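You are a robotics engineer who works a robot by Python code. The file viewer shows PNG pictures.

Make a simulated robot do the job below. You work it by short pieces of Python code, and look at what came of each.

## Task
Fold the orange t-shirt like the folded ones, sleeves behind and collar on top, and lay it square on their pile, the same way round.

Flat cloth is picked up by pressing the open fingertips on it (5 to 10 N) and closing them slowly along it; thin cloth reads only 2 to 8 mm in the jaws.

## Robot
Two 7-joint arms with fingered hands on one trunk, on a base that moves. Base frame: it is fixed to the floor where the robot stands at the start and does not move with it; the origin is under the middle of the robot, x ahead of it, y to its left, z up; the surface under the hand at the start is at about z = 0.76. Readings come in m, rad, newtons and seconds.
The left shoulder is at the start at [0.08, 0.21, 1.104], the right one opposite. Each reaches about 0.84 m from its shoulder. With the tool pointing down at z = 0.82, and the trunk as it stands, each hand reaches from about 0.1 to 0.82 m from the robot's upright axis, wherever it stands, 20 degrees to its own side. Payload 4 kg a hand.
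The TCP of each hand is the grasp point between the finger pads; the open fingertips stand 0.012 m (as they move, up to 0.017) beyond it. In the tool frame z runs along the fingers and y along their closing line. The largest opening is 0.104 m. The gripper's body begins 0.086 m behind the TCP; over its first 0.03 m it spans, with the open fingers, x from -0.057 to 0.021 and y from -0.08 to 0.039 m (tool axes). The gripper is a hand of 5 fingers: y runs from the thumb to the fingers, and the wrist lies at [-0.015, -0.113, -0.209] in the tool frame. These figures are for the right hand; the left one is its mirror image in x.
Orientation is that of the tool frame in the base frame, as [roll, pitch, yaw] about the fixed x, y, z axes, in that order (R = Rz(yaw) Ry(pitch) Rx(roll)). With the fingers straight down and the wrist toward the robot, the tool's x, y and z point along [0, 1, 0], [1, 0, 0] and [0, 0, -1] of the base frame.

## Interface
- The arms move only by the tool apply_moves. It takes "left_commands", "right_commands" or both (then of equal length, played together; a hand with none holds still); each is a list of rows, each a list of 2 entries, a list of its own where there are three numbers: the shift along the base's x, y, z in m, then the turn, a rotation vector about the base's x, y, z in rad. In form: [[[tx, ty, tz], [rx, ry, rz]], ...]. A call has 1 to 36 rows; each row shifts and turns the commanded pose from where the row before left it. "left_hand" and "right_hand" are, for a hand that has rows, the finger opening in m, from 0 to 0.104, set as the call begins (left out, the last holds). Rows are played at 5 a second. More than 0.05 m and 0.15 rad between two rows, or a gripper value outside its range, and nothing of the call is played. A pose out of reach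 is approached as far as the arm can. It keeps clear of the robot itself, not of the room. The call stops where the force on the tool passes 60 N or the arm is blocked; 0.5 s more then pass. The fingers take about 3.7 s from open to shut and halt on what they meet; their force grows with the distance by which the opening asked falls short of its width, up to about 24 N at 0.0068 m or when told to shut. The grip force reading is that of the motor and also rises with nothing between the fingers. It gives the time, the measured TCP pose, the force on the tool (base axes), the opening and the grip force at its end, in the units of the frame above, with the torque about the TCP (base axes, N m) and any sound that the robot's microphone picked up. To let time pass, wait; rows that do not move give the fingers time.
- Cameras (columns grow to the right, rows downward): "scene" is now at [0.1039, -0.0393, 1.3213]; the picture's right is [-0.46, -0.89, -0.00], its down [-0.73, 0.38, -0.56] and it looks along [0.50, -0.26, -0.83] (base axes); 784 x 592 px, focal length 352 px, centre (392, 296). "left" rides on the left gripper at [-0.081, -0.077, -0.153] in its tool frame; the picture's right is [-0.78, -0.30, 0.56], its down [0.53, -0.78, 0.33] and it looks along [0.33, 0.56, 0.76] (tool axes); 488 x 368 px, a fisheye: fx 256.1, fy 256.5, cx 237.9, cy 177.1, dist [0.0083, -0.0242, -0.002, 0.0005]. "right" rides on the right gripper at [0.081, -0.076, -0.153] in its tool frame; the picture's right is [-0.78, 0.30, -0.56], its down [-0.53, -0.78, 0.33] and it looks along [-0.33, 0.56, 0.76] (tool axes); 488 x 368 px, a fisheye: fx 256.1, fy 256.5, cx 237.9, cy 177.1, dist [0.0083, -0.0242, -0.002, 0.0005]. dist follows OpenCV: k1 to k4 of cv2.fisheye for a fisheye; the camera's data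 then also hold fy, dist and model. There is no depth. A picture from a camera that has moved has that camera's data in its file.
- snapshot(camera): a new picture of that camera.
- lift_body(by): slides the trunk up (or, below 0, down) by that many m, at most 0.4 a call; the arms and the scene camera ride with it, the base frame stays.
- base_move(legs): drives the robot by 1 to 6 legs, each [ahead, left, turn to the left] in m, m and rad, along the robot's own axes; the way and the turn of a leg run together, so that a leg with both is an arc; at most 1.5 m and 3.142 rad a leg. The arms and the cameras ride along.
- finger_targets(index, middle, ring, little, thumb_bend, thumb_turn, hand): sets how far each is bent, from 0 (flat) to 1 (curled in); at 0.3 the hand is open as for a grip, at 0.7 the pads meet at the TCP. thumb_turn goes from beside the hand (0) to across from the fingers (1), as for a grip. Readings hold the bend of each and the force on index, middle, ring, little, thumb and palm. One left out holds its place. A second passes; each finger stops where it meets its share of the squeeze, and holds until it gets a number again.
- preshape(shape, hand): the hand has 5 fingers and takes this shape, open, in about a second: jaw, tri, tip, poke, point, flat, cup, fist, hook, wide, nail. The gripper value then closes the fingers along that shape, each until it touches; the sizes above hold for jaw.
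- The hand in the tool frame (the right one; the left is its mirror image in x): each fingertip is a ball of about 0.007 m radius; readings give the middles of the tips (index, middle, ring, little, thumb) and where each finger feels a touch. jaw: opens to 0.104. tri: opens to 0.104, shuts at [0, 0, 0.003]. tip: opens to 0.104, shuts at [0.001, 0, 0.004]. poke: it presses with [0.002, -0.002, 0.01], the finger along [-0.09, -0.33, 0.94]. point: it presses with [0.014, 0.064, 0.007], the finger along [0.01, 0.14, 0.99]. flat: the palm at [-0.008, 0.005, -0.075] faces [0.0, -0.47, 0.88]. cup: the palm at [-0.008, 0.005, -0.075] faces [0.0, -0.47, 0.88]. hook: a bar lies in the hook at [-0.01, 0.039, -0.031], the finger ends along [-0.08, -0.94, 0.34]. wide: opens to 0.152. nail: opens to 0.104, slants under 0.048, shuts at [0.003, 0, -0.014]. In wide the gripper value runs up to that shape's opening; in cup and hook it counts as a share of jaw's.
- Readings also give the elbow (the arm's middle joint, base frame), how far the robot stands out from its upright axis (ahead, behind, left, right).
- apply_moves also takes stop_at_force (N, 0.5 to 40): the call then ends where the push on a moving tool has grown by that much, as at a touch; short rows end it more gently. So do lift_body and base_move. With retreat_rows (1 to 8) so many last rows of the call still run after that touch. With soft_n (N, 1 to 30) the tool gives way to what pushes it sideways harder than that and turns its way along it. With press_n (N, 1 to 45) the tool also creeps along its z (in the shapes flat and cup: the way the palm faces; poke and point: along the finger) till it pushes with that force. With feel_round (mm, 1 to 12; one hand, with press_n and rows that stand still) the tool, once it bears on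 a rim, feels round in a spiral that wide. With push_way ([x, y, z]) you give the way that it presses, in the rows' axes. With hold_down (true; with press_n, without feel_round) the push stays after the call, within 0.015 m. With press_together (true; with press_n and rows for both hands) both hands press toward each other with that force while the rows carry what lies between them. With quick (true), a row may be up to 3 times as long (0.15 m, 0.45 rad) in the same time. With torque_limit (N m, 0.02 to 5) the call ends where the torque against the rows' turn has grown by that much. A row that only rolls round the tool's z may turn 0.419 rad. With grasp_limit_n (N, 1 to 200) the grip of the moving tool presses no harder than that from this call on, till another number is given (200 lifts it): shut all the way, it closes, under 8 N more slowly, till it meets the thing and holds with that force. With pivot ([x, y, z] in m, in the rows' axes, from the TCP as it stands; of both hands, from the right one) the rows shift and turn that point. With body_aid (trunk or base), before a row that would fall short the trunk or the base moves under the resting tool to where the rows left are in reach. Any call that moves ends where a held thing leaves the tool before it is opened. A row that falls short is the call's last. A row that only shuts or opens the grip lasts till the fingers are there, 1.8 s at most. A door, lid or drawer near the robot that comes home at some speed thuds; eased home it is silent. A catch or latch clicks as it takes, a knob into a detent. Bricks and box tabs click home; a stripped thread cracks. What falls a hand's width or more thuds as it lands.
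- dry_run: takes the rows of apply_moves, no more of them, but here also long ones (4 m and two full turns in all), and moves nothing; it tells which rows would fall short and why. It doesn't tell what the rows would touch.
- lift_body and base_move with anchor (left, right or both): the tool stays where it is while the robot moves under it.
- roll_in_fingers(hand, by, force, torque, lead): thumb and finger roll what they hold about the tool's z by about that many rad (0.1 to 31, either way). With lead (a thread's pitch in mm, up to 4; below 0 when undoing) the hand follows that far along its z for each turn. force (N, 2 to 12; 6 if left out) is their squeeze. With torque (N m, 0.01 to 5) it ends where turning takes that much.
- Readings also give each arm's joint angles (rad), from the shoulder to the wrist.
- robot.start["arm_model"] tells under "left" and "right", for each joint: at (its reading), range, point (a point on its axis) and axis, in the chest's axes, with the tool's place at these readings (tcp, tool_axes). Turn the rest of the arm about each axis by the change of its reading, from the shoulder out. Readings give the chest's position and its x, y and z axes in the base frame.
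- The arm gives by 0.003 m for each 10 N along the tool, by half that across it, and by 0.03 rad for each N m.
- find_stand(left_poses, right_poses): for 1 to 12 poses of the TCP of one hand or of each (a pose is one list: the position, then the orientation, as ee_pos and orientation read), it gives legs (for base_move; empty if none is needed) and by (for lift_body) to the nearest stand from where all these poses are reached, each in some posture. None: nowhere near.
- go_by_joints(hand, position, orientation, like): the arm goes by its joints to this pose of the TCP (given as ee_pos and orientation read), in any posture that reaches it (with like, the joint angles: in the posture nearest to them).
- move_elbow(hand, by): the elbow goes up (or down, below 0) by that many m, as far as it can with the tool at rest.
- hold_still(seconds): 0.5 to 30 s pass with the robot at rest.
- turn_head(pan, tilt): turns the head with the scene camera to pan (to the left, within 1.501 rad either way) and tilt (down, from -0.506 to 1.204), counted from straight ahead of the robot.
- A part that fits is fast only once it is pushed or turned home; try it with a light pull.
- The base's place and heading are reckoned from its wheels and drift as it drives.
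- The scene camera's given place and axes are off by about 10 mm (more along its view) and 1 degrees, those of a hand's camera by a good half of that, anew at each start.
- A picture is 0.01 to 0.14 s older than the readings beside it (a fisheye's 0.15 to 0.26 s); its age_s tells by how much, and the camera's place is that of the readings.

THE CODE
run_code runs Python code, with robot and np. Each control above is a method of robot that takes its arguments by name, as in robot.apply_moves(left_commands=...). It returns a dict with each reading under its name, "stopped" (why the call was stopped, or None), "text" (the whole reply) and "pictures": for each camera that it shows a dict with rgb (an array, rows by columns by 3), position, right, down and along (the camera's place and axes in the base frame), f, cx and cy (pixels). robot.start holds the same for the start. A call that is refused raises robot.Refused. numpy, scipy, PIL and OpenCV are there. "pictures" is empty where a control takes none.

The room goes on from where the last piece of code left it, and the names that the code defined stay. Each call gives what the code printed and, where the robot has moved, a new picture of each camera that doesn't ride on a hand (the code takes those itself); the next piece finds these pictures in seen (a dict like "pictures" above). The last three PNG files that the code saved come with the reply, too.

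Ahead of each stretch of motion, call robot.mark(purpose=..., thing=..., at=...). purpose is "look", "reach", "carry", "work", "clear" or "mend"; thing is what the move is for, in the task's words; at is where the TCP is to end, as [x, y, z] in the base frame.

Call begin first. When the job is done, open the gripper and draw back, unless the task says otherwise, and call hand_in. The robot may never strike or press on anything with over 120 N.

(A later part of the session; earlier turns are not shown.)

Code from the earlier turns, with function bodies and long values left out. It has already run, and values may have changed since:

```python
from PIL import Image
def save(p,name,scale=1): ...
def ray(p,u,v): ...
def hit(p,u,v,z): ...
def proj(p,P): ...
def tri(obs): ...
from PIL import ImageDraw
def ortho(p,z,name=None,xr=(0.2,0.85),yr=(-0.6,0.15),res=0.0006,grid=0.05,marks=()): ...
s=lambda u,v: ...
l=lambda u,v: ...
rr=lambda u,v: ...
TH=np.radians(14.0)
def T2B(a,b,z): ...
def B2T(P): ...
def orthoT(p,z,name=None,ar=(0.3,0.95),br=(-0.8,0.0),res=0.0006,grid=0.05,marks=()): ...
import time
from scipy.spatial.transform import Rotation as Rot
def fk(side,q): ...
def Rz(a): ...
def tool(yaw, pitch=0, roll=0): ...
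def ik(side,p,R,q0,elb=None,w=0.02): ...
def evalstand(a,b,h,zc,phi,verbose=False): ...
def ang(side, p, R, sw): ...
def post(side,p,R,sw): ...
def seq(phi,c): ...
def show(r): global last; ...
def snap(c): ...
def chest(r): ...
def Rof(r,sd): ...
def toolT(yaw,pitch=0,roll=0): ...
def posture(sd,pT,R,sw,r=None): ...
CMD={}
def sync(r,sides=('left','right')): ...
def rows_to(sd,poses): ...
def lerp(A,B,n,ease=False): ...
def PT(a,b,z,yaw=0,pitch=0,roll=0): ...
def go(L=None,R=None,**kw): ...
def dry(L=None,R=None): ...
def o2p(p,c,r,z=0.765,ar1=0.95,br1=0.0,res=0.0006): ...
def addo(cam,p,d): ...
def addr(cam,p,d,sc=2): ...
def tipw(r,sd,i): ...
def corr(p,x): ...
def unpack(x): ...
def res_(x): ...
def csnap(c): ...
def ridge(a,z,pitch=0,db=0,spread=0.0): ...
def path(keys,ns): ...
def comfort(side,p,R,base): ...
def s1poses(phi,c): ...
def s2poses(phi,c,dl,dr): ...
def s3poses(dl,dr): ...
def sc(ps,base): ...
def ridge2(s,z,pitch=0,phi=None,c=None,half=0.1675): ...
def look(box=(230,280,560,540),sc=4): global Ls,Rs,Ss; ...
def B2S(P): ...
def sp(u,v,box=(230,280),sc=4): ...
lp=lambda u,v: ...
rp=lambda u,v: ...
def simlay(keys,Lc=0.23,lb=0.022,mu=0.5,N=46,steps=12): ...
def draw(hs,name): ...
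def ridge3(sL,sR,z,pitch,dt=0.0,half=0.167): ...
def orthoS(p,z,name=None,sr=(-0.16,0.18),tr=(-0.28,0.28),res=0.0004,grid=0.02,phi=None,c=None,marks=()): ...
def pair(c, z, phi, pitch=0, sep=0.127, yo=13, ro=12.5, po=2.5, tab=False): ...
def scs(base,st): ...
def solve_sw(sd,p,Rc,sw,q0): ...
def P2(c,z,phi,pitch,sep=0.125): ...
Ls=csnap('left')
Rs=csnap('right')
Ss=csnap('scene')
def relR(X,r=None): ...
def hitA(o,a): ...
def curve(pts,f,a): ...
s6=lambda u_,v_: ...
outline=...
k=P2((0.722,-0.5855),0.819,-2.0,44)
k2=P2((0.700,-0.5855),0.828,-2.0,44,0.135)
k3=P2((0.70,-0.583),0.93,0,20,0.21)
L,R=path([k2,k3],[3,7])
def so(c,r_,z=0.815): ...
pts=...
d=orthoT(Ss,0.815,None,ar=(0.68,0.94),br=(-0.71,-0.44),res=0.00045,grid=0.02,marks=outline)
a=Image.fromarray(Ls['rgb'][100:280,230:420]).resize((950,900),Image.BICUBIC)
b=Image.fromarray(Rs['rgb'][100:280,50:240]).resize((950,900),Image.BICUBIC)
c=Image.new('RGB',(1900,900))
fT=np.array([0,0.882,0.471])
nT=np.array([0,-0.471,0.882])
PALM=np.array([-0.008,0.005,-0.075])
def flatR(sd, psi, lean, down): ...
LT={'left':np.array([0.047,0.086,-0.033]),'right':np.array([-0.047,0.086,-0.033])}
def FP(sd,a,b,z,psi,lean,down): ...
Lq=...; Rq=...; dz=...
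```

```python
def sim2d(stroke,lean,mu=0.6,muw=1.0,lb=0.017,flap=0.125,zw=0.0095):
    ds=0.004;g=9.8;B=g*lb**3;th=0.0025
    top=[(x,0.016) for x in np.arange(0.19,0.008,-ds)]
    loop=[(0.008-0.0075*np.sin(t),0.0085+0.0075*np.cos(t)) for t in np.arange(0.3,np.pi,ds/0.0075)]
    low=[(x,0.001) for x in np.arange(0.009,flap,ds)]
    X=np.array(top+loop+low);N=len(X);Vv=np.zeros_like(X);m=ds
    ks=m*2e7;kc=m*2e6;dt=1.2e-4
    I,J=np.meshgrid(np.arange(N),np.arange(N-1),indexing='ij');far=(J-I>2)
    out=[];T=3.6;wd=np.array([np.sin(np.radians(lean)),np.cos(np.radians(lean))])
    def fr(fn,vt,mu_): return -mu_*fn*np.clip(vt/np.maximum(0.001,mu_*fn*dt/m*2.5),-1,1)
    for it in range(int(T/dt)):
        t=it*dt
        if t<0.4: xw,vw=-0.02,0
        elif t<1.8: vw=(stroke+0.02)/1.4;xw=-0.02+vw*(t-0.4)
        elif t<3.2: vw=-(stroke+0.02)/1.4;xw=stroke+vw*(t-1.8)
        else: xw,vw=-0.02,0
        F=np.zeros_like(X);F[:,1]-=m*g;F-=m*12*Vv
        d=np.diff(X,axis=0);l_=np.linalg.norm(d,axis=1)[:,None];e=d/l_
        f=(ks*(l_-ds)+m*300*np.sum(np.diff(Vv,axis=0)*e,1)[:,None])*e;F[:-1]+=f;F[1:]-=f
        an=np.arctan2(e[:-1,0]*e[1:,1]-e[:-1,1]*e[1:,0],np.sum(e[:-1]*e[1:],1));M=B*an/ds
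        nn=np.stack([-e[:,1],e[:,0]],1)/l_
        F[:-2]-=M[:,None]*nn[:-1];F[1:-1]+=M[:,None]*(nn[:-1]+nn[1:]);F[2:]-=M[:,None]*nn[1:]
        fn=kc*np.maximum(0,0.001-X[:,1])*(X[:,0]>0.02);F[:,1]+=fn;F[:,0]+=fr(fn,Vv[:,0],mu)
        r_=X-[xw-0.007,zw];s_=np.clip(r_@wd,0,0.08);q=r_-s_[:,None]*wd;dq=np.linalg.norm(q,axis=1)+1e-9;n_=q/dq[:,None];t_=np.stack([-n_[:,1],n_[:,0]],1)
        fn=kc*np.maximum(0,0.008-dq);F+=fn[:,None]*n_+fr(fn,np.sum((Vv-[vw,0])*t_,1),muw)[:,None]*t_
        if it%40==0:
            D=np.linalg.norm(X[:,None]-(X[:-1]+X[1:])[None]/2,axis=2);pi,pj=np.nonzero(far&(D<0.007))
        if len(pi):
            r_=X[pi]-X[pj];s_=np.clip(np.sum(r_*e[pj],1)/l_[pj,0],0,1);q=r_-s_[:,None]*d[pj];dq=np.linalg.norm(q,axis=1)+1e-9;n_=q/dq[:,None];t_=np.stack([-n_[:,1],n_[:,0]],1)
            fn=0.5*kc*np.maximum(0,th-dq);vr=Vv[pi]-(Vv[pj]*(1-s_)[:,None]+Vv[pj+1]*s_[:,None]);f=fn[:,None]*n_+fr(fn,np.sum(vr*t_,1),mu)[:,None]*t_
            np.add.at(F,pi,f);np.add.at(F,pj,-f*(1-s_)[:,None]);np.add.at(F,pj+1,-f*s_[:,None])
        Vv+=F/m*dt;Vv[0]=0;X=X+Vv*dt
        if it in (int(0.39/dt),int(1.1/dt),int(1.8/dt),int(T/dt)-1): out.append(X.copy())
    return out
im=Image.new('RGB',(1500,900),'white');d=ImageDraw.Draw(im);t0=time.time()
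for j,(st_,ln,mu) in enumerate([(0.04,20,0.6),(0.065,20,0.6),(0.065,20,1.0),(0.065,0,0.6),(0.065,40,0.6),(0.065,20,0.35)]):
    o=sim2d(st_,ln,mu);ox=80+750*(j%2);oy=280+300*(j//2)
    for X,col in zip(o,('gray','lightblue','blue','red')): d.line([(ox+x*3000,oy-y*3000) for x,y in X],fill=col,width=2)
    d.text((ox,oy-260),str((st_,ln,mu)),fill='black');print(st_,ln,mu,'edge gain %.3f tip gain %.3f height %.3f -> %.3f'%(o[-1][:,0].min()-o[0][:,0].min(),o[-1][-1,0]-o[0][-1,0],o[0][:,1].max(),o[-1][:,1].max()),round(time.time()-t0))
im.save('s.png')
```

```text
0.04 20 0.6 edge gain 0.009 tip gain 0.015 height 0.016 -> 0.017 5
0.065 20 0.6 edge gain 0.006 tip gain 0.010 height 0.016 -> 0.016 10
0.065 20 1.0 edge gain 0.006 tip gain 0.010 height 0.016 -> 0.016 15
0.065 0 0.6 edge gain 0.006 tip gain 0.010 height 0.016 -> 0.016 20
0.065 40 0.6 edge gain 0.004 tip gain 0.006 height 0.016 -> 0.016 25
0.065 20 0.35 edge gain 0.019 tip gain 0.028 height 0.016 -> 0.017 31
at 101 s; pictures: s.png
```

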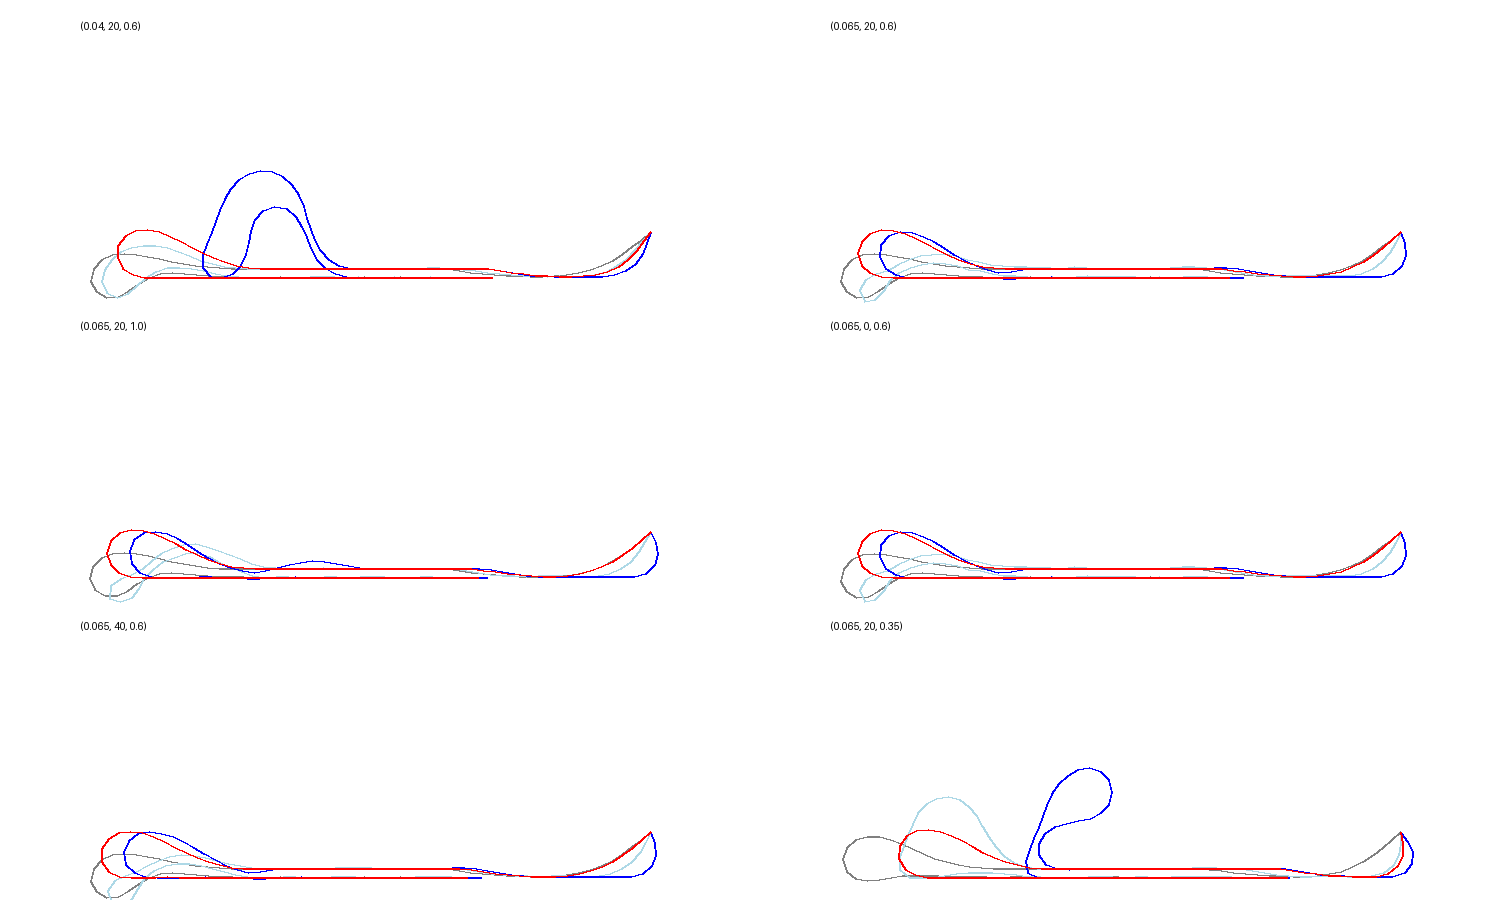

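```python
def sim2d(wpath,lean,mu=0.6,muw=1.0,lb=0.017,flap=0.125):
    ds=0.004;g=9.8;B=g*lb**3;th=0.0025
    top=[(x,0.016) for x in np.arange(0.19,0.008,-ds)]
    loop=[(0.008-0.0075*np.sin(t),0.0085+0.0075*np.cos(t)) for t in np.arange(0.3,np.pi,ds/0.0075)]
    low=[(x,0.001) for x in np.arange(0.009,flap,ds)]
    X=np.array(top+loop+low);N=len(X);Vv=np.zeros_like(X);m=ds
    ks=m*2e7;kc=m*2e6;dt=1.2e-4
    I,J=np.meshgrid(np.arange(N),np.arange(N-1),indexing='ij');far=(J-I>2)
    W=np.array(wpath,float);T=W[-1,0]+0.3;ts=np.arange(0,T,dt);Wp=np.stack([np.interp(ts,W[:,0],W[:,k]) for k in (1,2)],1);Wv=np.gradient(Wp,dt,axis=0)
    out=[];wd=np.array([np.sin(np.radians(lean)),np.cos(np.radians(lean))]);imax=int(np.argmax(Wp[:,0]))
    def fr(fn,vt,mu_): return -mu_*fn*np.clip(vt/np.maximum(0.001,mu_*fn*dt/m*2.5),-1,1)
    for it in range(len(ts)):
        F=np.zeros_like(X);F[:,1]-=m*g;F-=m*12*Vv
        d=np.diff(X,axis=0);l_=np.linalg.norm(d,axis=1)[:,None];e=d/l_
        f=(ks*(l_-ds)+m*300*np.sum(np.diff(Vv,axis=0)*e,1)[:,None])*e;F[:-1]+=f;F[1:]-=f
        an=np.arctan2(e[:-1,0]*e[1:,1]-e[:-1,1]*e[1:,0],np.sum(e[:-1]*e[1:],1));M=B*an/ds
        nn=np.stack([-e[:,1],e[:,0]],1)/l_
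        F[:-2]-=M[:,None]*nn[:-1];F[1:-1]+=M[:,None]*(nn[:-1]+nn[1:]);F[2:]-=M[:,None]*nn[1:]
        q=np.stack([np.minimum(X[:,0]-0.026,0),X[:,1]+0.008],1);dq=np.linalg.norm(q,axis=1)+1e-9;n_=q/dq[:,None];t_=np.stack([-n_[:,1],n_[:,0]],1)
        fn=kc*np.maximum(0,0.009-dq);F+=fn[:,None]*n_+fr(fn,np.sum(Vv*t_,1),mu)[:,None]*t_
        r_=X-Wp[it]-[-0.007,0.008];s_=np.clip(r_@wd,0,0.08);q=r_-s_[:,None]*wd;dq=np.linalg.norm(q,axis=1)+1e-9;n_=q/dq[:,None];t_=np.stack([-n_[:,1],n_[:,0]],1)
        fn=kc*np.maximum(0,0.008-dq);F+=fn[:,None]*n_+fr(fn,np.sum((Vv-Wv[it])*t_,1),muw)[:,None]*t_
        if it%40==0:
            D=np.linalg.norm(X[:,None]-(X[:-1]+X[1:])[None]/2,axis=2);pi,pj=np.nonzero(far&(D<0.007))
        if len(pi):
            r_=X[pi]-X[pj];s_=np.clip(np.sum(r_*e[pj],1)/l_[pj,0],0,1);q=r_-s_[:,None]*d[pj];dq=np.linalg.norm(q,axis=1)+1e-9;n_=q/dq[:,None];t_=np.stack([-n_[:,1],n_[:,0]],1)
            fn=0.5*kc*np.maximum(0,th-dq);vr=Vv[pi]-(Vv[pj]*(1-s_)[:,None]+Vv[pj+1]*s_[:,None]);f=fn[:,None]*n_+fr(fn,np.sum(vr*t_,1),mu)[:,None]*t_
            np.add.at(F,pi,f);np.add.at(F,pj,-f*(1-s_)[:,None]);np.add.at(F,pj+1,-f*s_[:,None])
        Vv+=F/m*dt;Vv[0]=0;X=X+Vv*dt
        if it in (int(0.39/dt),int(1.1/dt),imax,len(ts)-1): out.append(X.copy())
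    return out
def wp_(st,z0,ze=0.0): return [(0,-0.025,z0),(0.4,-0.025,z0),(0.8,-0.002,z0),(1.3,0.022,-0.002),(1.9,st,ze),(2.9,-0.02,0.005)]
im=Image.new('RGB',(1500,1320),'white');d=ImageDraw.Draw(im);j=0
for st_,z0,ln in [(0.04,-0.018,0),(0.06,-0.018,0),(0.06,-0.018,25),(0.06,-0.028,25)]:
  for mu in (0.35,0.6,0.9):
    o=sim2d(wp_(st_,z0),ln,mu);ox=60+500*(j%3);oy=280+330*(j//3);j+=1
    for X,col in zip(o,('gray','lightblue','blue','red')): d.line([(ox+x*2200,oy-y*2200) for x,y in X],fill=col,width=2)
    d.text((ox,oy-200),str((st_,z0,ln,mu)),fill='black');print(st_,z0,ln,mu,'edge gain %.3f tip gain %.3f height %.3f'%(o[-1][:,0].min()-o[0][:,0].min(),o[-1][-1,0]-o[0][-1,0],o[-1][:,1].max()))
im.save('s.png')
```

```text
0.04 -0.018 0 0.35 edge gain 0.008 tip gain 0.011 height 0.016
0.04 -0.018 0 0.6 edge gain 0.004 tip gain 0.005 height 0.016
0.04 -0.018 0 0.9 edge gain 0.003 tip gain 0.004 height 0.016
0.06 -0.018 0 0.35 edge gain 0.006 tip gain 0.009 height 0.016
0.06 -0.018 0 0.6 edge gain 0.003 tip gain 0.005 height 0.016
0.06 -0.018 0 0.9 edge gain 0.003 tip gain 0.004 height 0.016
0.06 -0.018 25 0.35 edge gain -0.002 tip gain -0.008 height 0.016
0.06 -0.018 25 0.6 edge gain -0.001 tip gain -0.004 height 0.016
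0.06 -0.018 25 0.9 edge gain -0.000 tip gain -0.002 height 0.016
0.06 -0.028 25 0.35 edge gain 0.059 tip gain 0.016 height 0.025
0.06 -0.028 25 0.6 edge gain 0.003 tip gain 0.005 height 0.016
0.06 -0.028 25 0.9 edge gain 0.003 tip gain 0.005 height 0.016
at 101 s; pictures: s.png
```

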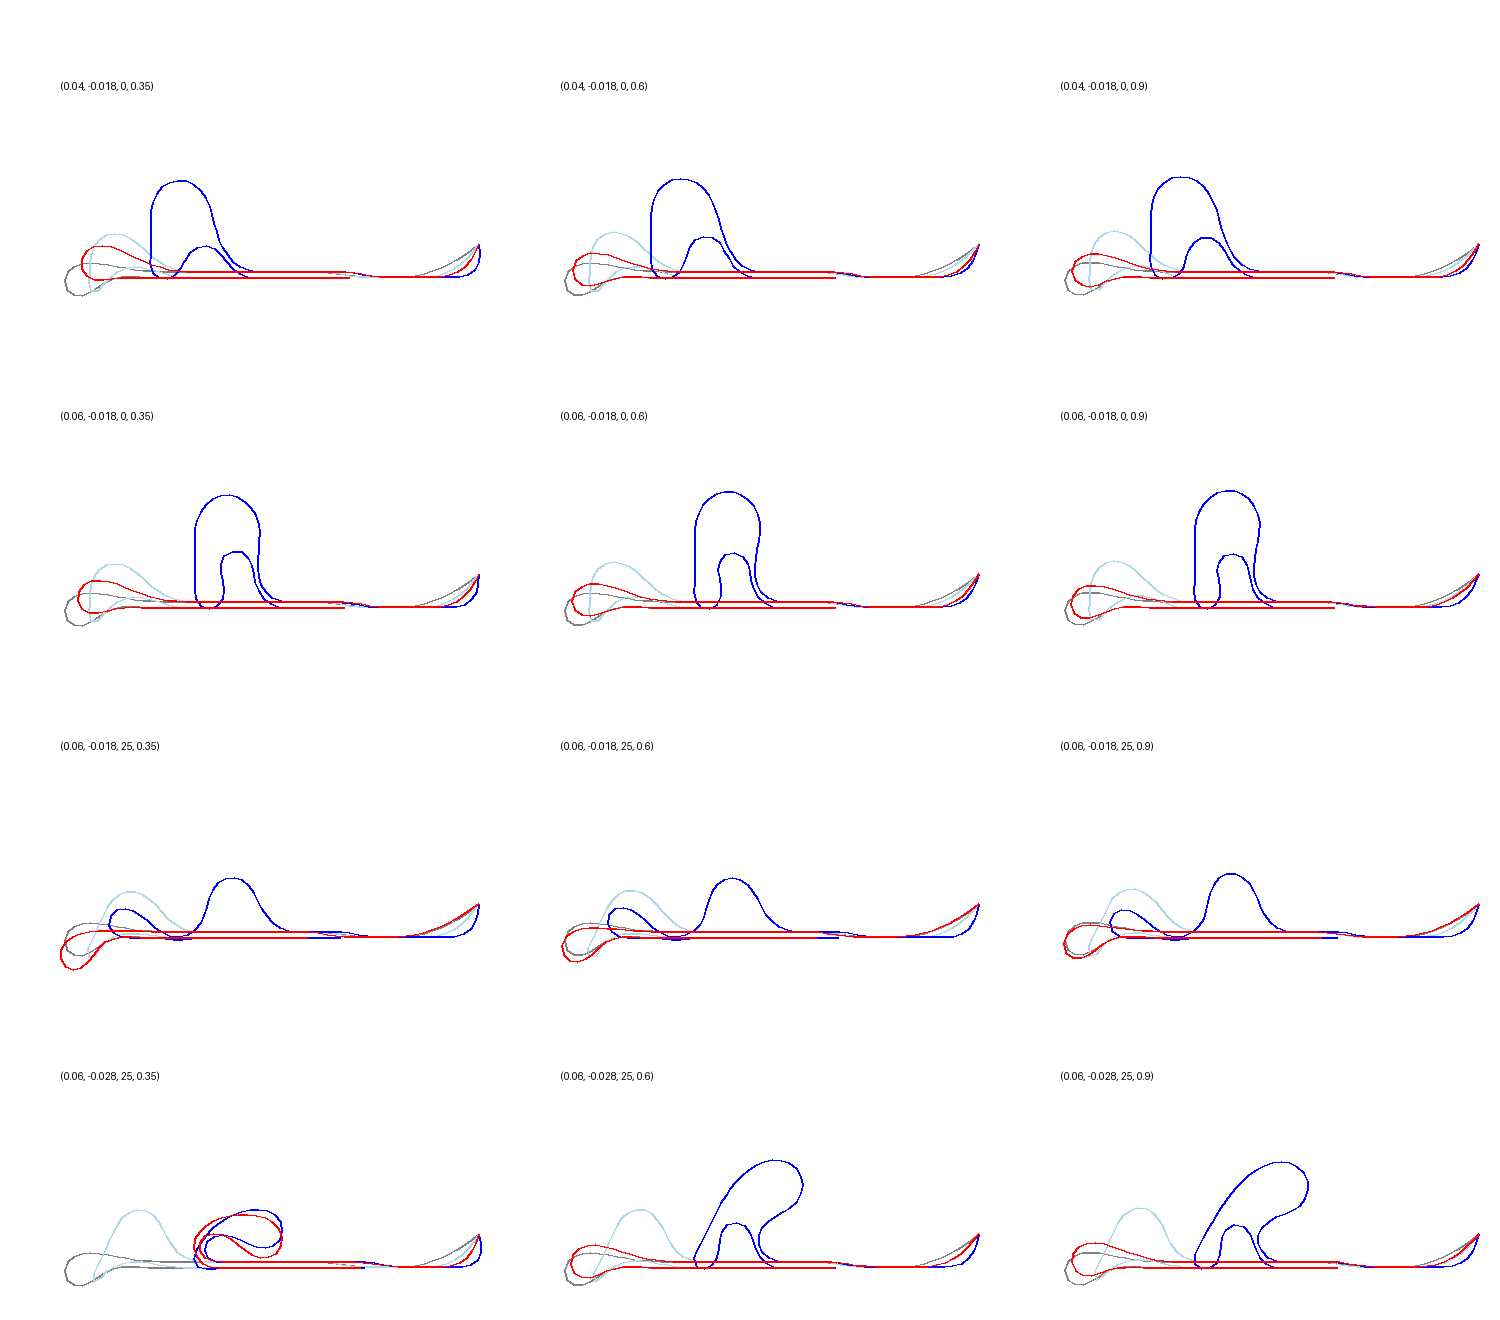

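```python
import shutil,os,importlib.util
print({c:shutil.which(c) for c in ('gcc','cc','g++','clang')}, os.cpu_count())
print({m:importlib.util.find_spec(m) is not None for m in ('numba','matplotlib')})
```

```text
{'gcc': None, 'cc': None, 'g++': None, 'clang': None} 2
{'numba': False, 'matplotlib': False}
at 101 s; pictures: none, as the robot has not moved
```

```python
def sim2d(wpath,segs,mu=0.6,muw=1.0,lb=0.02,flap=0.125):
    ds=0.004;g=9.8;B=g*lb**3;th=0.0025
    top=[(x,0.016) for x in np.arange(0.19,0.008,-ds)]
    loop=[(0.008-0.0075*np.sin(t),0.0085+0.0075*np.cos(t)) for t in np.arange(0.3,np.pi,ds/0.0075)]
    low=[(x,0.001) for x in np.arange(0.009,flap,ds)]
    X=np.array(top+loop+low);N=len(X);Vv=np.zeros_like(X);m=ds
    ks=m*2e7;kc=m*2e6;dt=1.2e-4
    I,J=np.meshgrid(np.arange(N),np.arange(N-1),indexing='ij');far=(J-I>2)
    W=np.array(wpath,float);T=W[-1,0]+0.3;ts=np.arange(0,T,dt);Wp=np.stack([np.interp(ts,W[:,0],W[:,k]) for k in (1,2)],1);Wv=np.gradient(Wp,dt,axis=0)
    out=[];imax=int(np.argmax(Wp[:,0]));segs=[(np.array(a_),np.array(b_)) for a_,b_ in segs]
    def fr(fn,vt,mu_): return -mu_*fn*np.clip(vt/np.maximum(0.001,mu_*fn*dt/m*2.5),-1,1)
    for it in range(len(ts)):
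        F=np.zeros_like(X);F[:,1]-=m*g;F-=m*12*Vv
        d=np.diff(X,axis=0);l_=np.linalg.norm(d,axis=1)[:,None];e=d/l_
        f=(ks*(l_-ds)+m*300*np.sum(np.diff(Vv,axis=0)*e,1)[:,None])*e;F[:-1]+=f;F[1:]-=f
        an=np.arctan2(e[:-1,0]*e[1:,1]-e[:-1,1]*e[1:,0],np.sum(e[:-1]*e[1:],1));M=B*an/ds
        nn=np.stack([-e[:,1],e[:,0]],1)/l_
        F[:-2]-=M[:,None]*nn[:-1];F[1:-1]+=M[:,None]*(nn[:-1]+nn[1:]);F[2:]-=M[:,None]*nn[1:]
        q=np.stack([np.minimum(X[:,0]-0.024,0),X[:,1]+0.008],1);dq=np.linalg.norm(q,axis=1)+1e-9;n_=q/dq[:,None];t_=np.stack([-n_[:,1],n_[:,0]],1)
        fn=kc*np.maximum(0,0.009-dq);F+=fn[:,None]*n_+fr(fn,np.sum(Vv*t_,1),mu)[:,None]*t_
        for a_,b_ in segs:
            r_=X-Wp[it]-a_;w_=b_-a_;s_=np.clip(r_@w_/(w_@w_),0,1);q=r_-s_[:,None]*w_;dq=np.linalg.norm(q,axis=1)+1e-9;n_=q/dq[:,None];t_=np.stack([-n_[:,1],n_[:,0]],1)
            fn=kc*np.maximum(0,0.008-dq);F+=fn[:,None]*n_+fr(fn,np.sum((Vv-Wv[it])*t_,1),muw)[:,None]*t_
        if it%40==0:
            D=np.linalg.norm(X[:,None]-(X[:-1]+X[1:])[None]/2,axis=2);pi,pj=np.nonzero(far&(D<0.007))
        if len(pi):
            r_=X[pi]-X[pj];s_=np.clip(np.sum(r_*e[pj],1)/l_[pj,0],0,1);q=r_-s_[:,None]*d[pj];dq=np.linalg.norm(q,axis=1)+1e-9;n_=q/dq[:,None];t_=np.stack([-n_[:,1],n_[:,0]],1)
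            fn=0.5*kc*np.maximum(0,th-dq);vr=Vv[pi]-(Vv[pj]*(1-s_)[:,None]+Vv[pj+1]*s_[:,None]);f=fn[:,None]*n_+fr(fn,np.sum(vr*t_,1),mu)[:,None]*t_
            np.add.at(F,pi,f);np.add.at(F,pj,-f*(1-s_)[:,None]);np.add.at(F,pj+1,-f*s_[:,None])
        Vv+=F/m*dt;Vv[0]=0;X=X+Vv*dt
        if it in (int(0.39/dt),int(1.1/dt),imax,len(ts)-1): out.append(X.copy())
    return out
wall=lambda ln:[((-0.007,0.008),(-0.007+0.07*np.sin(np.radians(ln)),0.008+0.07*np.cos(np.radians(ln))))]
roof=lambda h,w:[((-0.007,0.008),(-0.007,h+0.008)),((-0.007,h+0.008),(w,h+0.008))]
cases=[('wall0 low start',[(0,-0.025,-0.012),(0.4,-0.025,-0.012),(0.8,-0.002,-0.012),(1.2,0.02,0),(1.8,0.05,0),(2.8,-0.02,0)],wall(0)),
 ('wall0 rising',[(0,-0.025,-0.018),(0.4,-0.025,-0.018),(0.8,-0.002,-0.015),(1.2,0.015,0.002),(1.8,0.05,0.002),(2.8,-0.02,0)],wall(0)),
 ('wall-20',[(0,-0.025,-0.012),(0.4,-0.025,-0.012),(0.8,-0.002,-0.012),(1.2,0.02,0),(1.8,0.05,0),(2.8,-0.02,0)],wall(-20)),
 ('roof .022',[(0,-0.03,0.0),(0.4,-0.03,0.0),(0.6,-0.02,-0.008),(0.8,-0.002,-0.008),(1.2,0.02,0),(1.8,0.055,0),(2.1,0.05,0.03),(2.8,-0.02,0.06)],roof(0.022,0.05)),
 ('roof .03',[(0,-0.03,0.0),(0.4,-0.03,0.0),(0.6,-0.02,-0.012),(0.8,-0.002,-0.012),(1.2,0.02,0),(1.8,0.055,0),(2.1,0.05,0.03),(2.8,-0.02,0.06)],roof(0.03,0.05))]
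im=Image.new('RGB',(1500,1400),'white');d=ImageDraw.Draw(im);j=0
for nm,wpth,sg_ in cases:
  for mu in (0.35,0.6,0.9):
    o=sim2d(wpth,sg_,mu);ox=60+500*(j%3);oy=230+275*(j//3);j+=1
    for X,col in zip(o,('gray','lightblue','blue','red')): d.line([(ox+x*2200,oy-y*2200) for x,y in X],fill=col,width=2)
    d.text((ox,oy-180),nm+' %.2f'%mu,fill='black');print(nm,mu,'edge gain %.3f tip gain %.3f height %.3f'%(o[-1][:,0].min()-o[0][:,0].min(),o[-1][-1,0]-o[0][-1,0],o[-1][:,1].max()))
im.save('s.png')
```

```text
wall0 low start 0.35 edge gain 0.009 tip gain 0.016 height 0.019
wall0 low start 0.6 edge gain 0.005 tip gain 0.008 height 0.019
wall0 low start 0.9 edge gain 0.003 tip gain 0.006 height 0.019
wall0 rising 0.35 edge gain 0.008 tip gain 0.015 height 0.019
wall0 rising 0.6 edge gain 0.004 tip gain 0.006 height 0.019
wall0 rising 0.9 edge gain 0.003 tip gain 0.005 height 0.018
wall-20 0.35 edge gain 0.008 tip gain 0.015 height 0.019
wall-20 0.6 edge gain 0.003 tip gain 0.005 height 0.019
wall-20 0.9 edge gain 0.002 tip gain 0.004 height 0.018
roof .022 0.35 edge gain 0.050 tip gain 0.048 height 0.019
roof .022 0.6 edge gain 0.033 tip gain 0.032 height 0.019
roof .022 0.9 edge gain 0.018 tip gain 0.033 height 0.019
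roof .03 0.35 edge gain 0.031 tip gain 0.030 height 0.019
roof .03 0.6 edge gain 0.009 tip gain 0.015 height 0.019
roof .03 0.9 edge gain 0.007 tip gain 0.012 height 0.019
at 101 s; pictures: s.png
```

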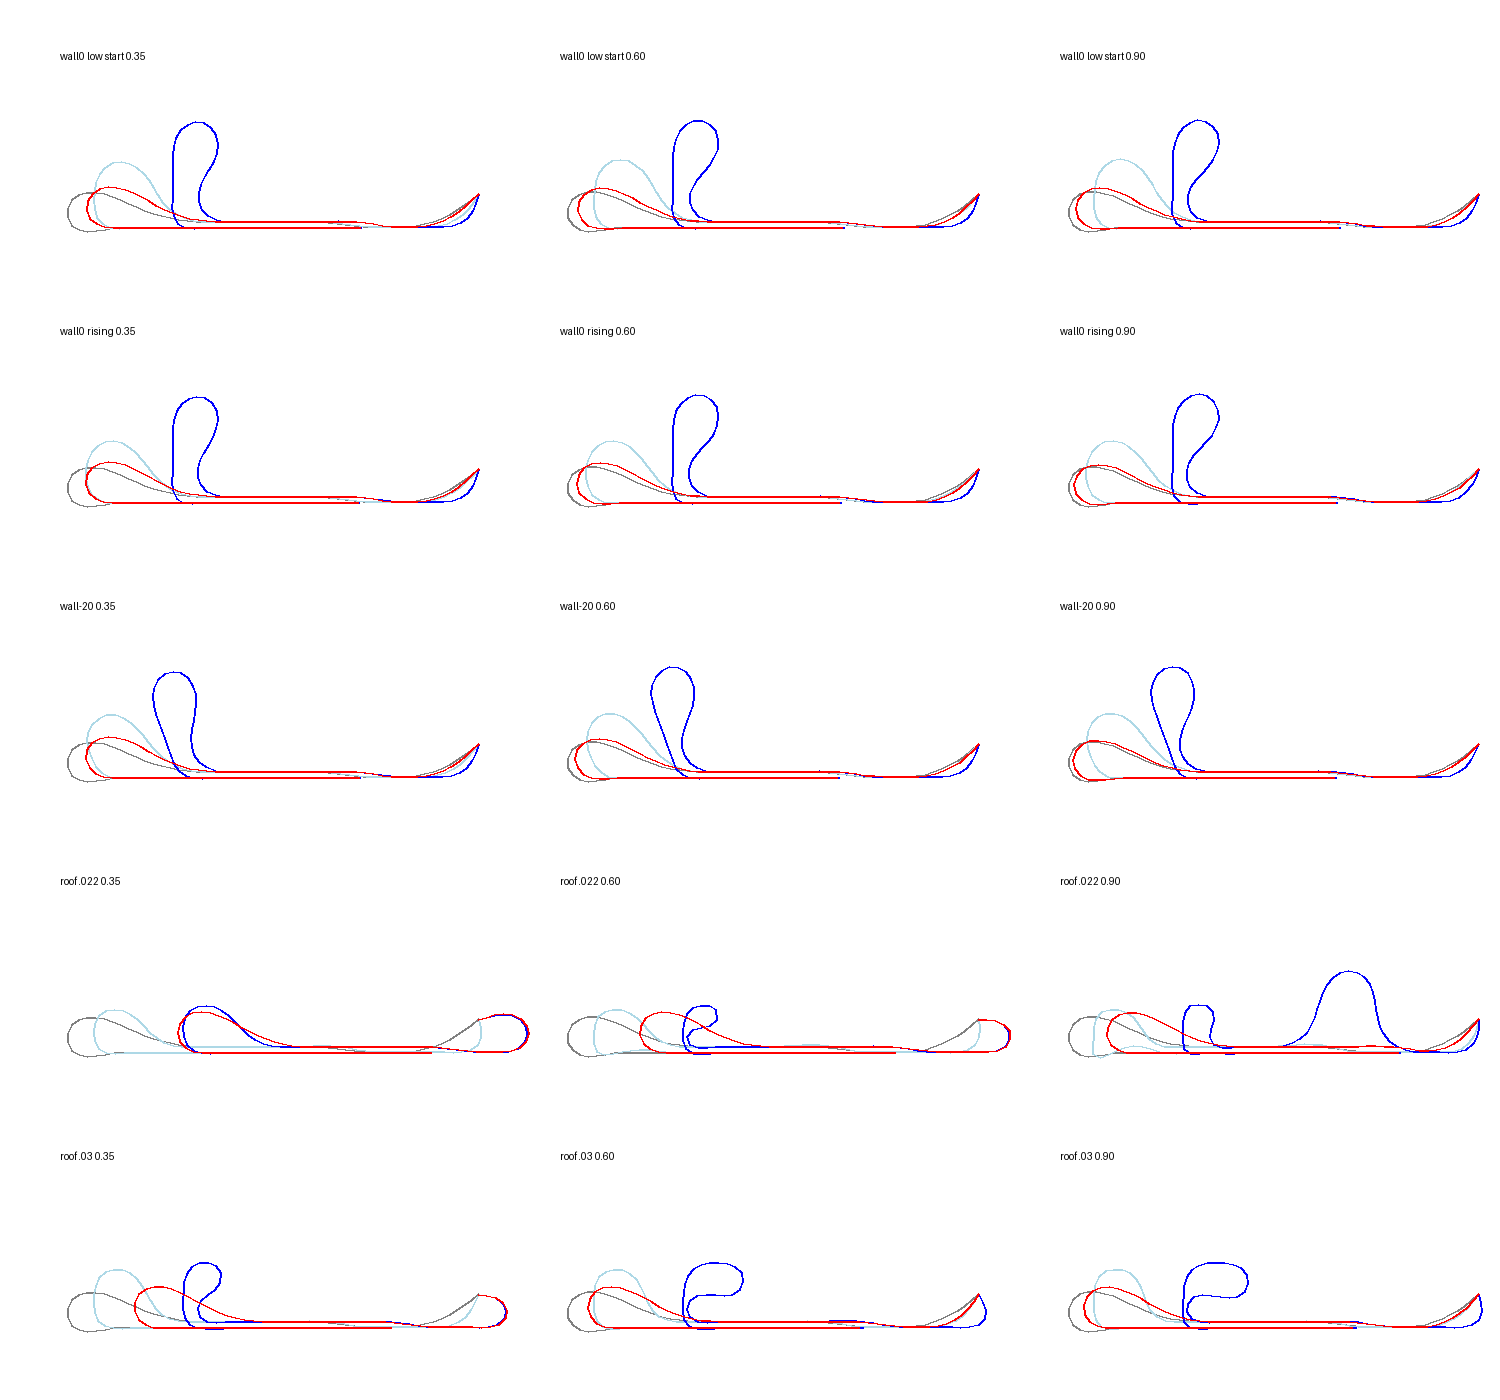

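```python
robot.mark(purpose='mend',thing='orange t-shirt',at=[float(v) for v in T2B(0.83,-0.55,0.78)])
r=robot.finger_targets(hand='left',index=0.0,middle=0.0,ring=0.0,little=0.2,thumb_bend=0.0,thumb_turn=0.0);show(r)
tips=np.array(r['left_fingertips']);print(tips,r['left_bend'],r['left_shape'])
PL=PALM*[-1,1,1]
for n_,t_ in zip(('index','middle','ring','little','thumb'),tips): print(n_,'x %.4f f %.4f n %.4f'%(t_[0],(t_-PL)@fT,(t_-PL)@nT))
look((380,250,620,430),5)
```

```text
t 101.8 stopped None
left T [ 0.6984 -0.4767  0.928 ] F [0.1, 0.1, -1.9] w 0.136 gf 0.0 ff [0.1, 0.1, 0.1, 0.0, 0.0, 0.0] q [ 0.11  1.24 -1.98  1.45  0.05 -0.94  1.85] elb [ 0.5  -0.12  1.2 ]
right T [ 0.7007 -0.6898  0.9247] F [-1.3, 1.9, -1.4] w 0.0342 gf 0.1 ff [0.1, 0.0, 0.1, 0.1, 0.1, 0.0] q [ 1.35  0.28 -0.92  1.62 -2.22  1.01  2.43] elb [ 0.26 -0.68  0.99]
[[-0.0088  0.0701 -0.003 ]
 [ 0.0106  0.0734  0.0004]
 [ 0.0302  0.0714 -0.0054]
 [ 0.0449  0.06   -0.0206]
 [-0.0394 -0.0771 -0.0125]] [0.23, 0.22, 0.22, 0.27, 0.04, 0.73] fingers
index x -0.0088 f 0.0913 n 0.0328
middle x 0.0106 f 0.0958 n 0.0343
ring x 0.0302 f 0.0913 n 0.0301
little x 0.0449 f 0.0741 n 0.0221
thumb x -0.0394 f -0.0430 n 0.0938
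at 102 s; pictures: scene, l.png, r.png, s.png
```

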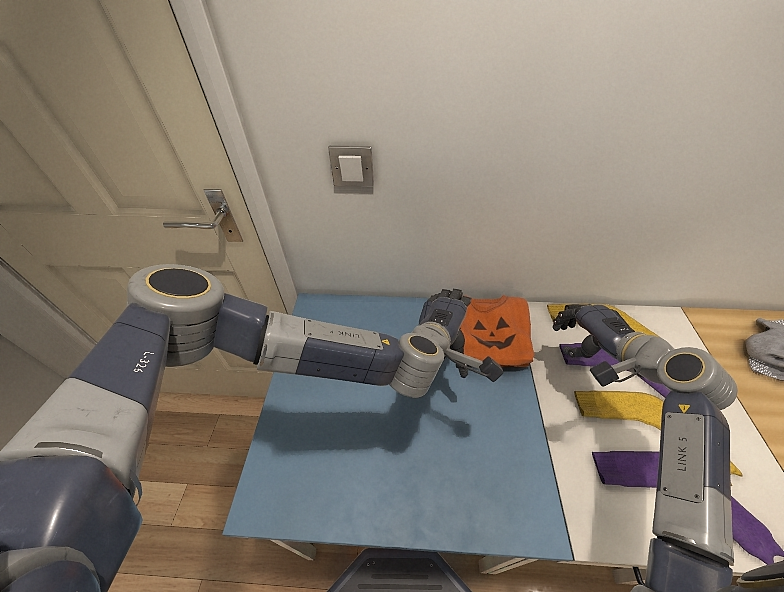

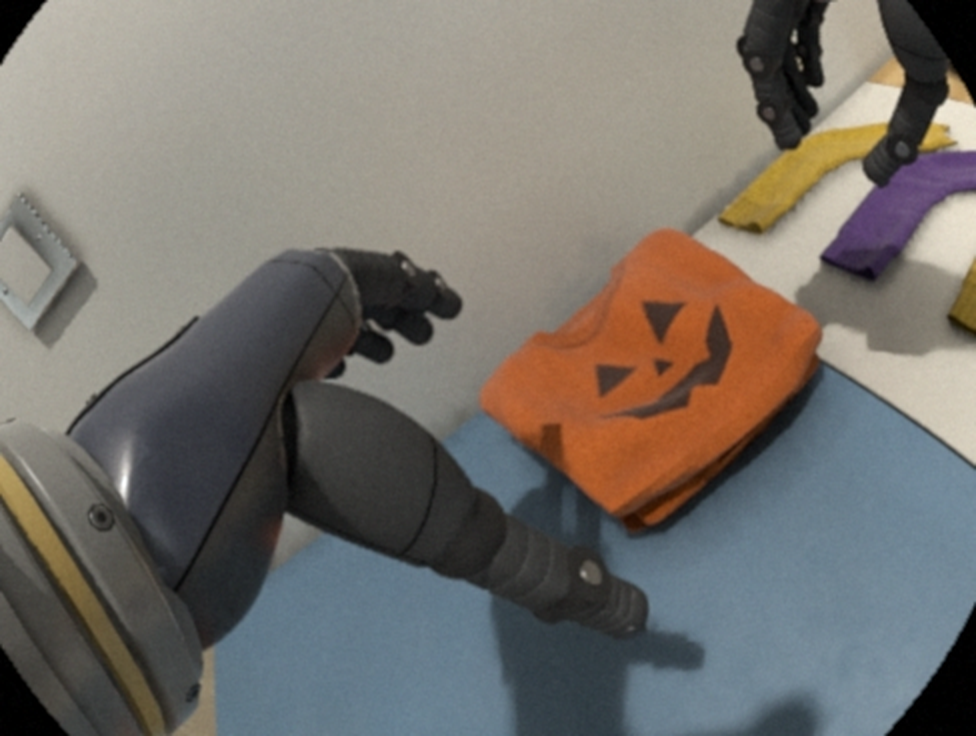

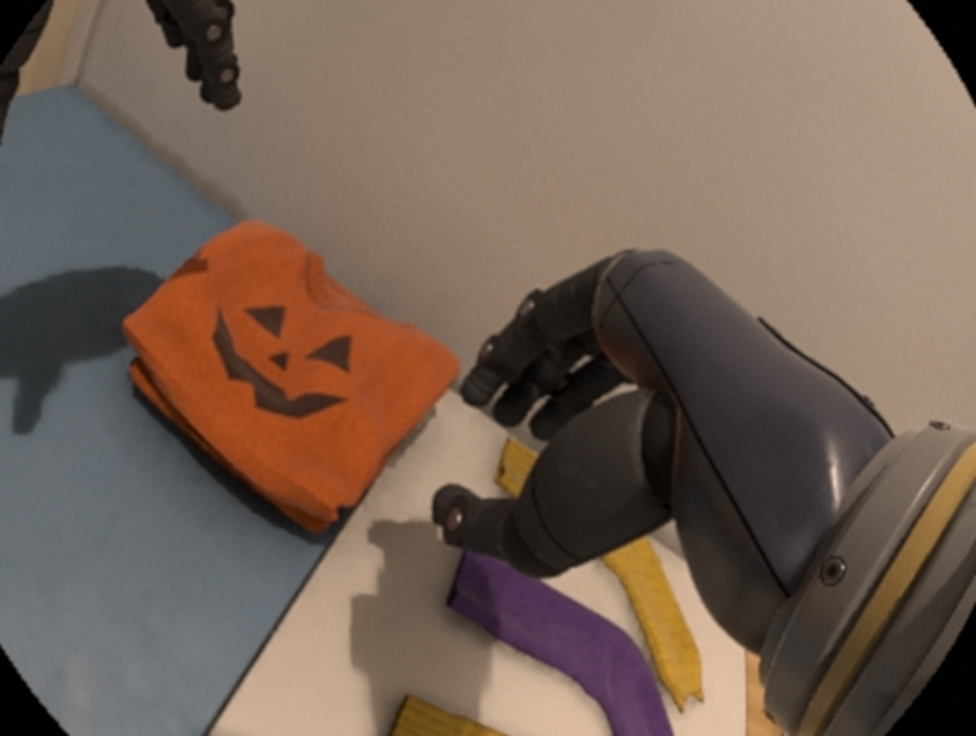

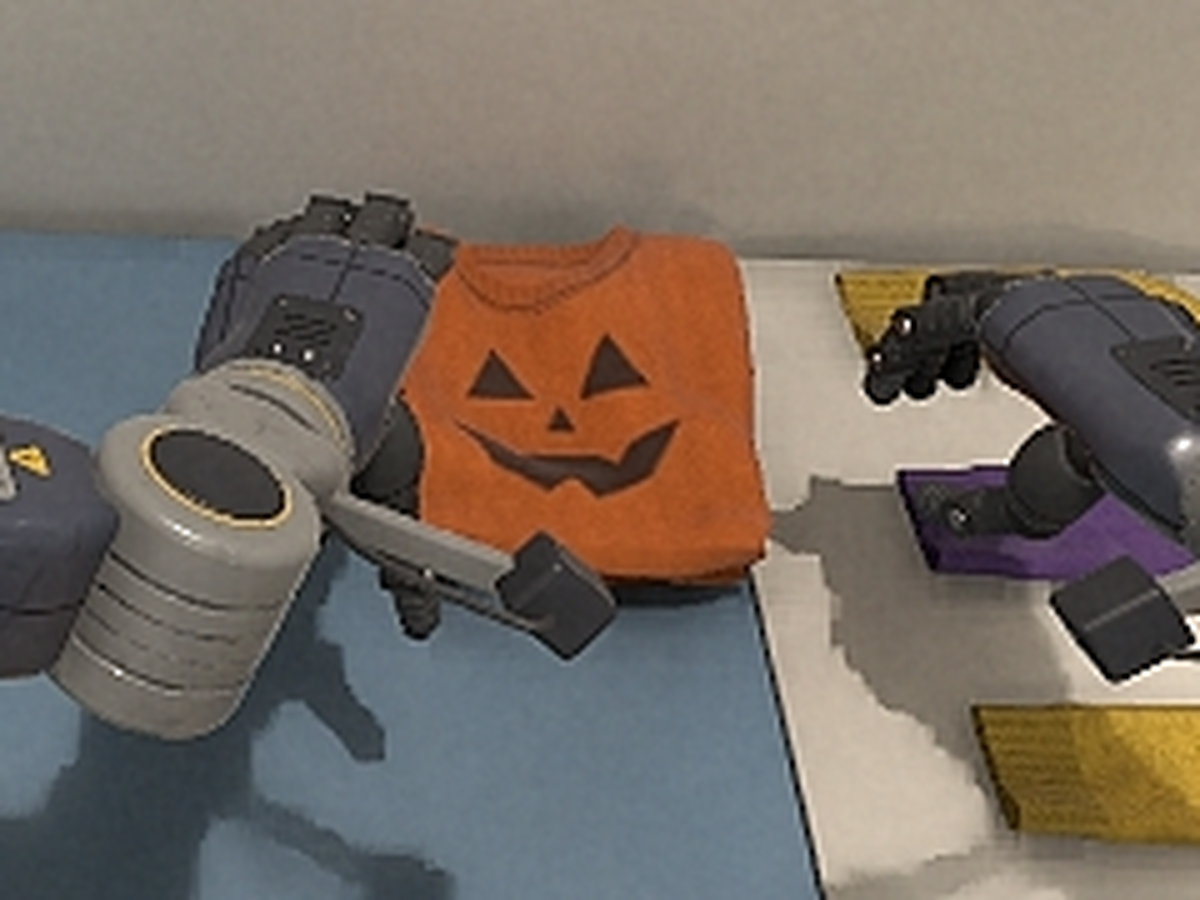

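```python
r=robot.finger_targets(hand='left',index=0.0,middle=0.0,ring=0.0,little=0.3,thumb_bend=0.1,thumb_turn=0.0)
def ftips(r):
    tips=np.array(r['left_fingertips']);print(r['left_bend'])
    for n_,t_ in zip(('index','middle','ring','little','thumb'),tips): print(n_,'x %.4f f %.4f n %.4f'%(t_[0],(t_-PL)@fT,(t_-PL)@nT),np.round(B2T(np.array(r['left_ee_pos'])+Rof(r,'left')@t_),4))
    return tips
show(r);tips=ftips(r)
def UP(a,b,z,yaw=-10,down=6,roll=-5,lt=np.array([0.0436,0.0573,-0.019])):
    # left hand palm down; (a,b,z) is the middle of the little fingertip
    R=tool(yaw,28.1-down,0);f=R@fT
    R=Rot.from_rotvec(f*np.radians(roll)).as_matrix()@R
    return (T2B(*(np.array([a,b,z])-R@lt)),Rz(np.degrees(TH))@R)
RH=PT(0.70,-0.76,1.02,25,25,11)
Lq=[UP(0.865,-0.435,0.90+0.03),UP(0.865,-0.445,0.80+0.10),UP(0.862,-0.52,0.808+0.10)]
print(dry(Lq,[RH]*3)[:500])
```

```text
t 103.1 stopped None
left T [ 0.6984 -0.4767  0.928 ] F [0.1, -0.1, -1.9] w 0.1616 gf 0.1 ff [0.0, 0.0, 0.0, 0.1, 0.1, 0.0] q [ 0.11  1.24 -1.98  1.45  0.05 -0.94  1.85] elb [ 0.5  -0.12  1.2 ]
right T [ 0.7007 -0.6898  0.9247] F [-1.3, 1.9, -1.3] w 0.0342 gf 0.0 ff [0.1, 0.1, 0.1, 0.0, 0.0, 0.0] q [ 1.35  0.28 -0.92  1.62 -2.22  1.01  2.43] elb [ 0.26 -0.68  0.99]
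[0.0, 0.01, 0.0, 0.3, 0.15, 0.4]
index x -0.0124 f 0.1032 n 0.0034 [ 0.7715 -0.5062  0.9865]
middle x 0.0111 f 0.1154 n 0.0034 [ 0.7899 -0.4874  0.9829]
ring x 0.0339 f 0.1052 n 0.0008 [ 0.7871 -0.4625  0.9844]
little x 0.0427 f 0.0717 n 0.0248 [ 0.7549 -0.4456  0.9631]
thumb x -0.0828 f -0.0446 n 0.0647 [ 0.6033 -0.5328  0.9472]
every row is in reach
left fingertips at the last pose, as now bent (base frame): [[0.998, -0.346, 0.928], [1.008, -0.322, 0.926], [0.997, -0.301, 0.927], [0.96, -0.295, 0.906], [0.85, -0.432, 0.889]]
right fingertips at the last pose, as now bent (base frame): [[0.877, -0.551, 1.022], [0.888, -0.563, 1.019], [0.899, -0.575, 1.02], [0.908, -0.591, 1.029], [0.847, -0.581, 1.003]]
at 103 s; pictures: scene
```

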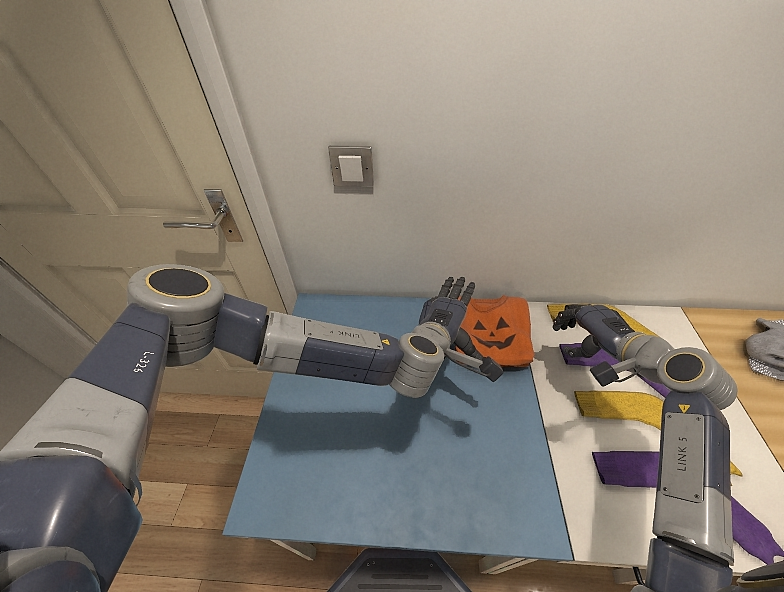

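```python
LTIP=tips[3]
hov=UP(0.862,-0.440,0.797+0.10,lt=LTIP)
L=lerp(CMD['left'],hov,8,True);R=lerp(CMD['right'],RH,8,True)
t_=dry(L,R);print(t_[:40])
r=go(L,R);tips=ftips(r)
look((380,250,620,430),5)
```

```text
every row is in reach
left fingertips at
t 105.1 stopped None
left T [ 0.8091 -0.4764  0.8588] F [-1.2, 0.7, -0.8] w 0.1642 gf 0.1 ff [0.0, 0.0, 0.0, 0.0, 0.1, 0.1] q [-0.16  1.13 -1.92  0.77  0.09 -0.64  1.88] elb [ 0.5  -0.19  1.16]
right T [ 0.7007 -0.7626  1.0144] F [-1.1, -0.4, -0.1] w 0.0342 gf 0.1 ff [0.1, 0.0, 0.0, 0.1, 0.1, 0.1] q [ 1.32  0.67 -0.76  1.41 -1.74  1.3   2.3 ] elb [ 0.29 -0.78  1.04]
[0.0, 0.0, 0.0, 0.31, 0.16, 0.0]
index x -0.0121 f 0.1040 n 0.0006 [ 0.8866 -0.4968  0.9195]
middle x 0.0109 f 0.1158 n 0.0030 [ 0.9016 -0.4764  0.914 ]
ring x 0.0339 f 0.1052 n 0.0008 [ 0.8953 -0.4518  0.9154]
little x 0.0438 f 0.0702 n 0.0260 [ 0.8598 -0.4375  0.8933]
thumb x -0.1072 f -0.0466 n 0.0112 [ 0.7221 -0.5647  0.9324]
at 105 s; pictures: scene, l.png, r.png, s.png
```

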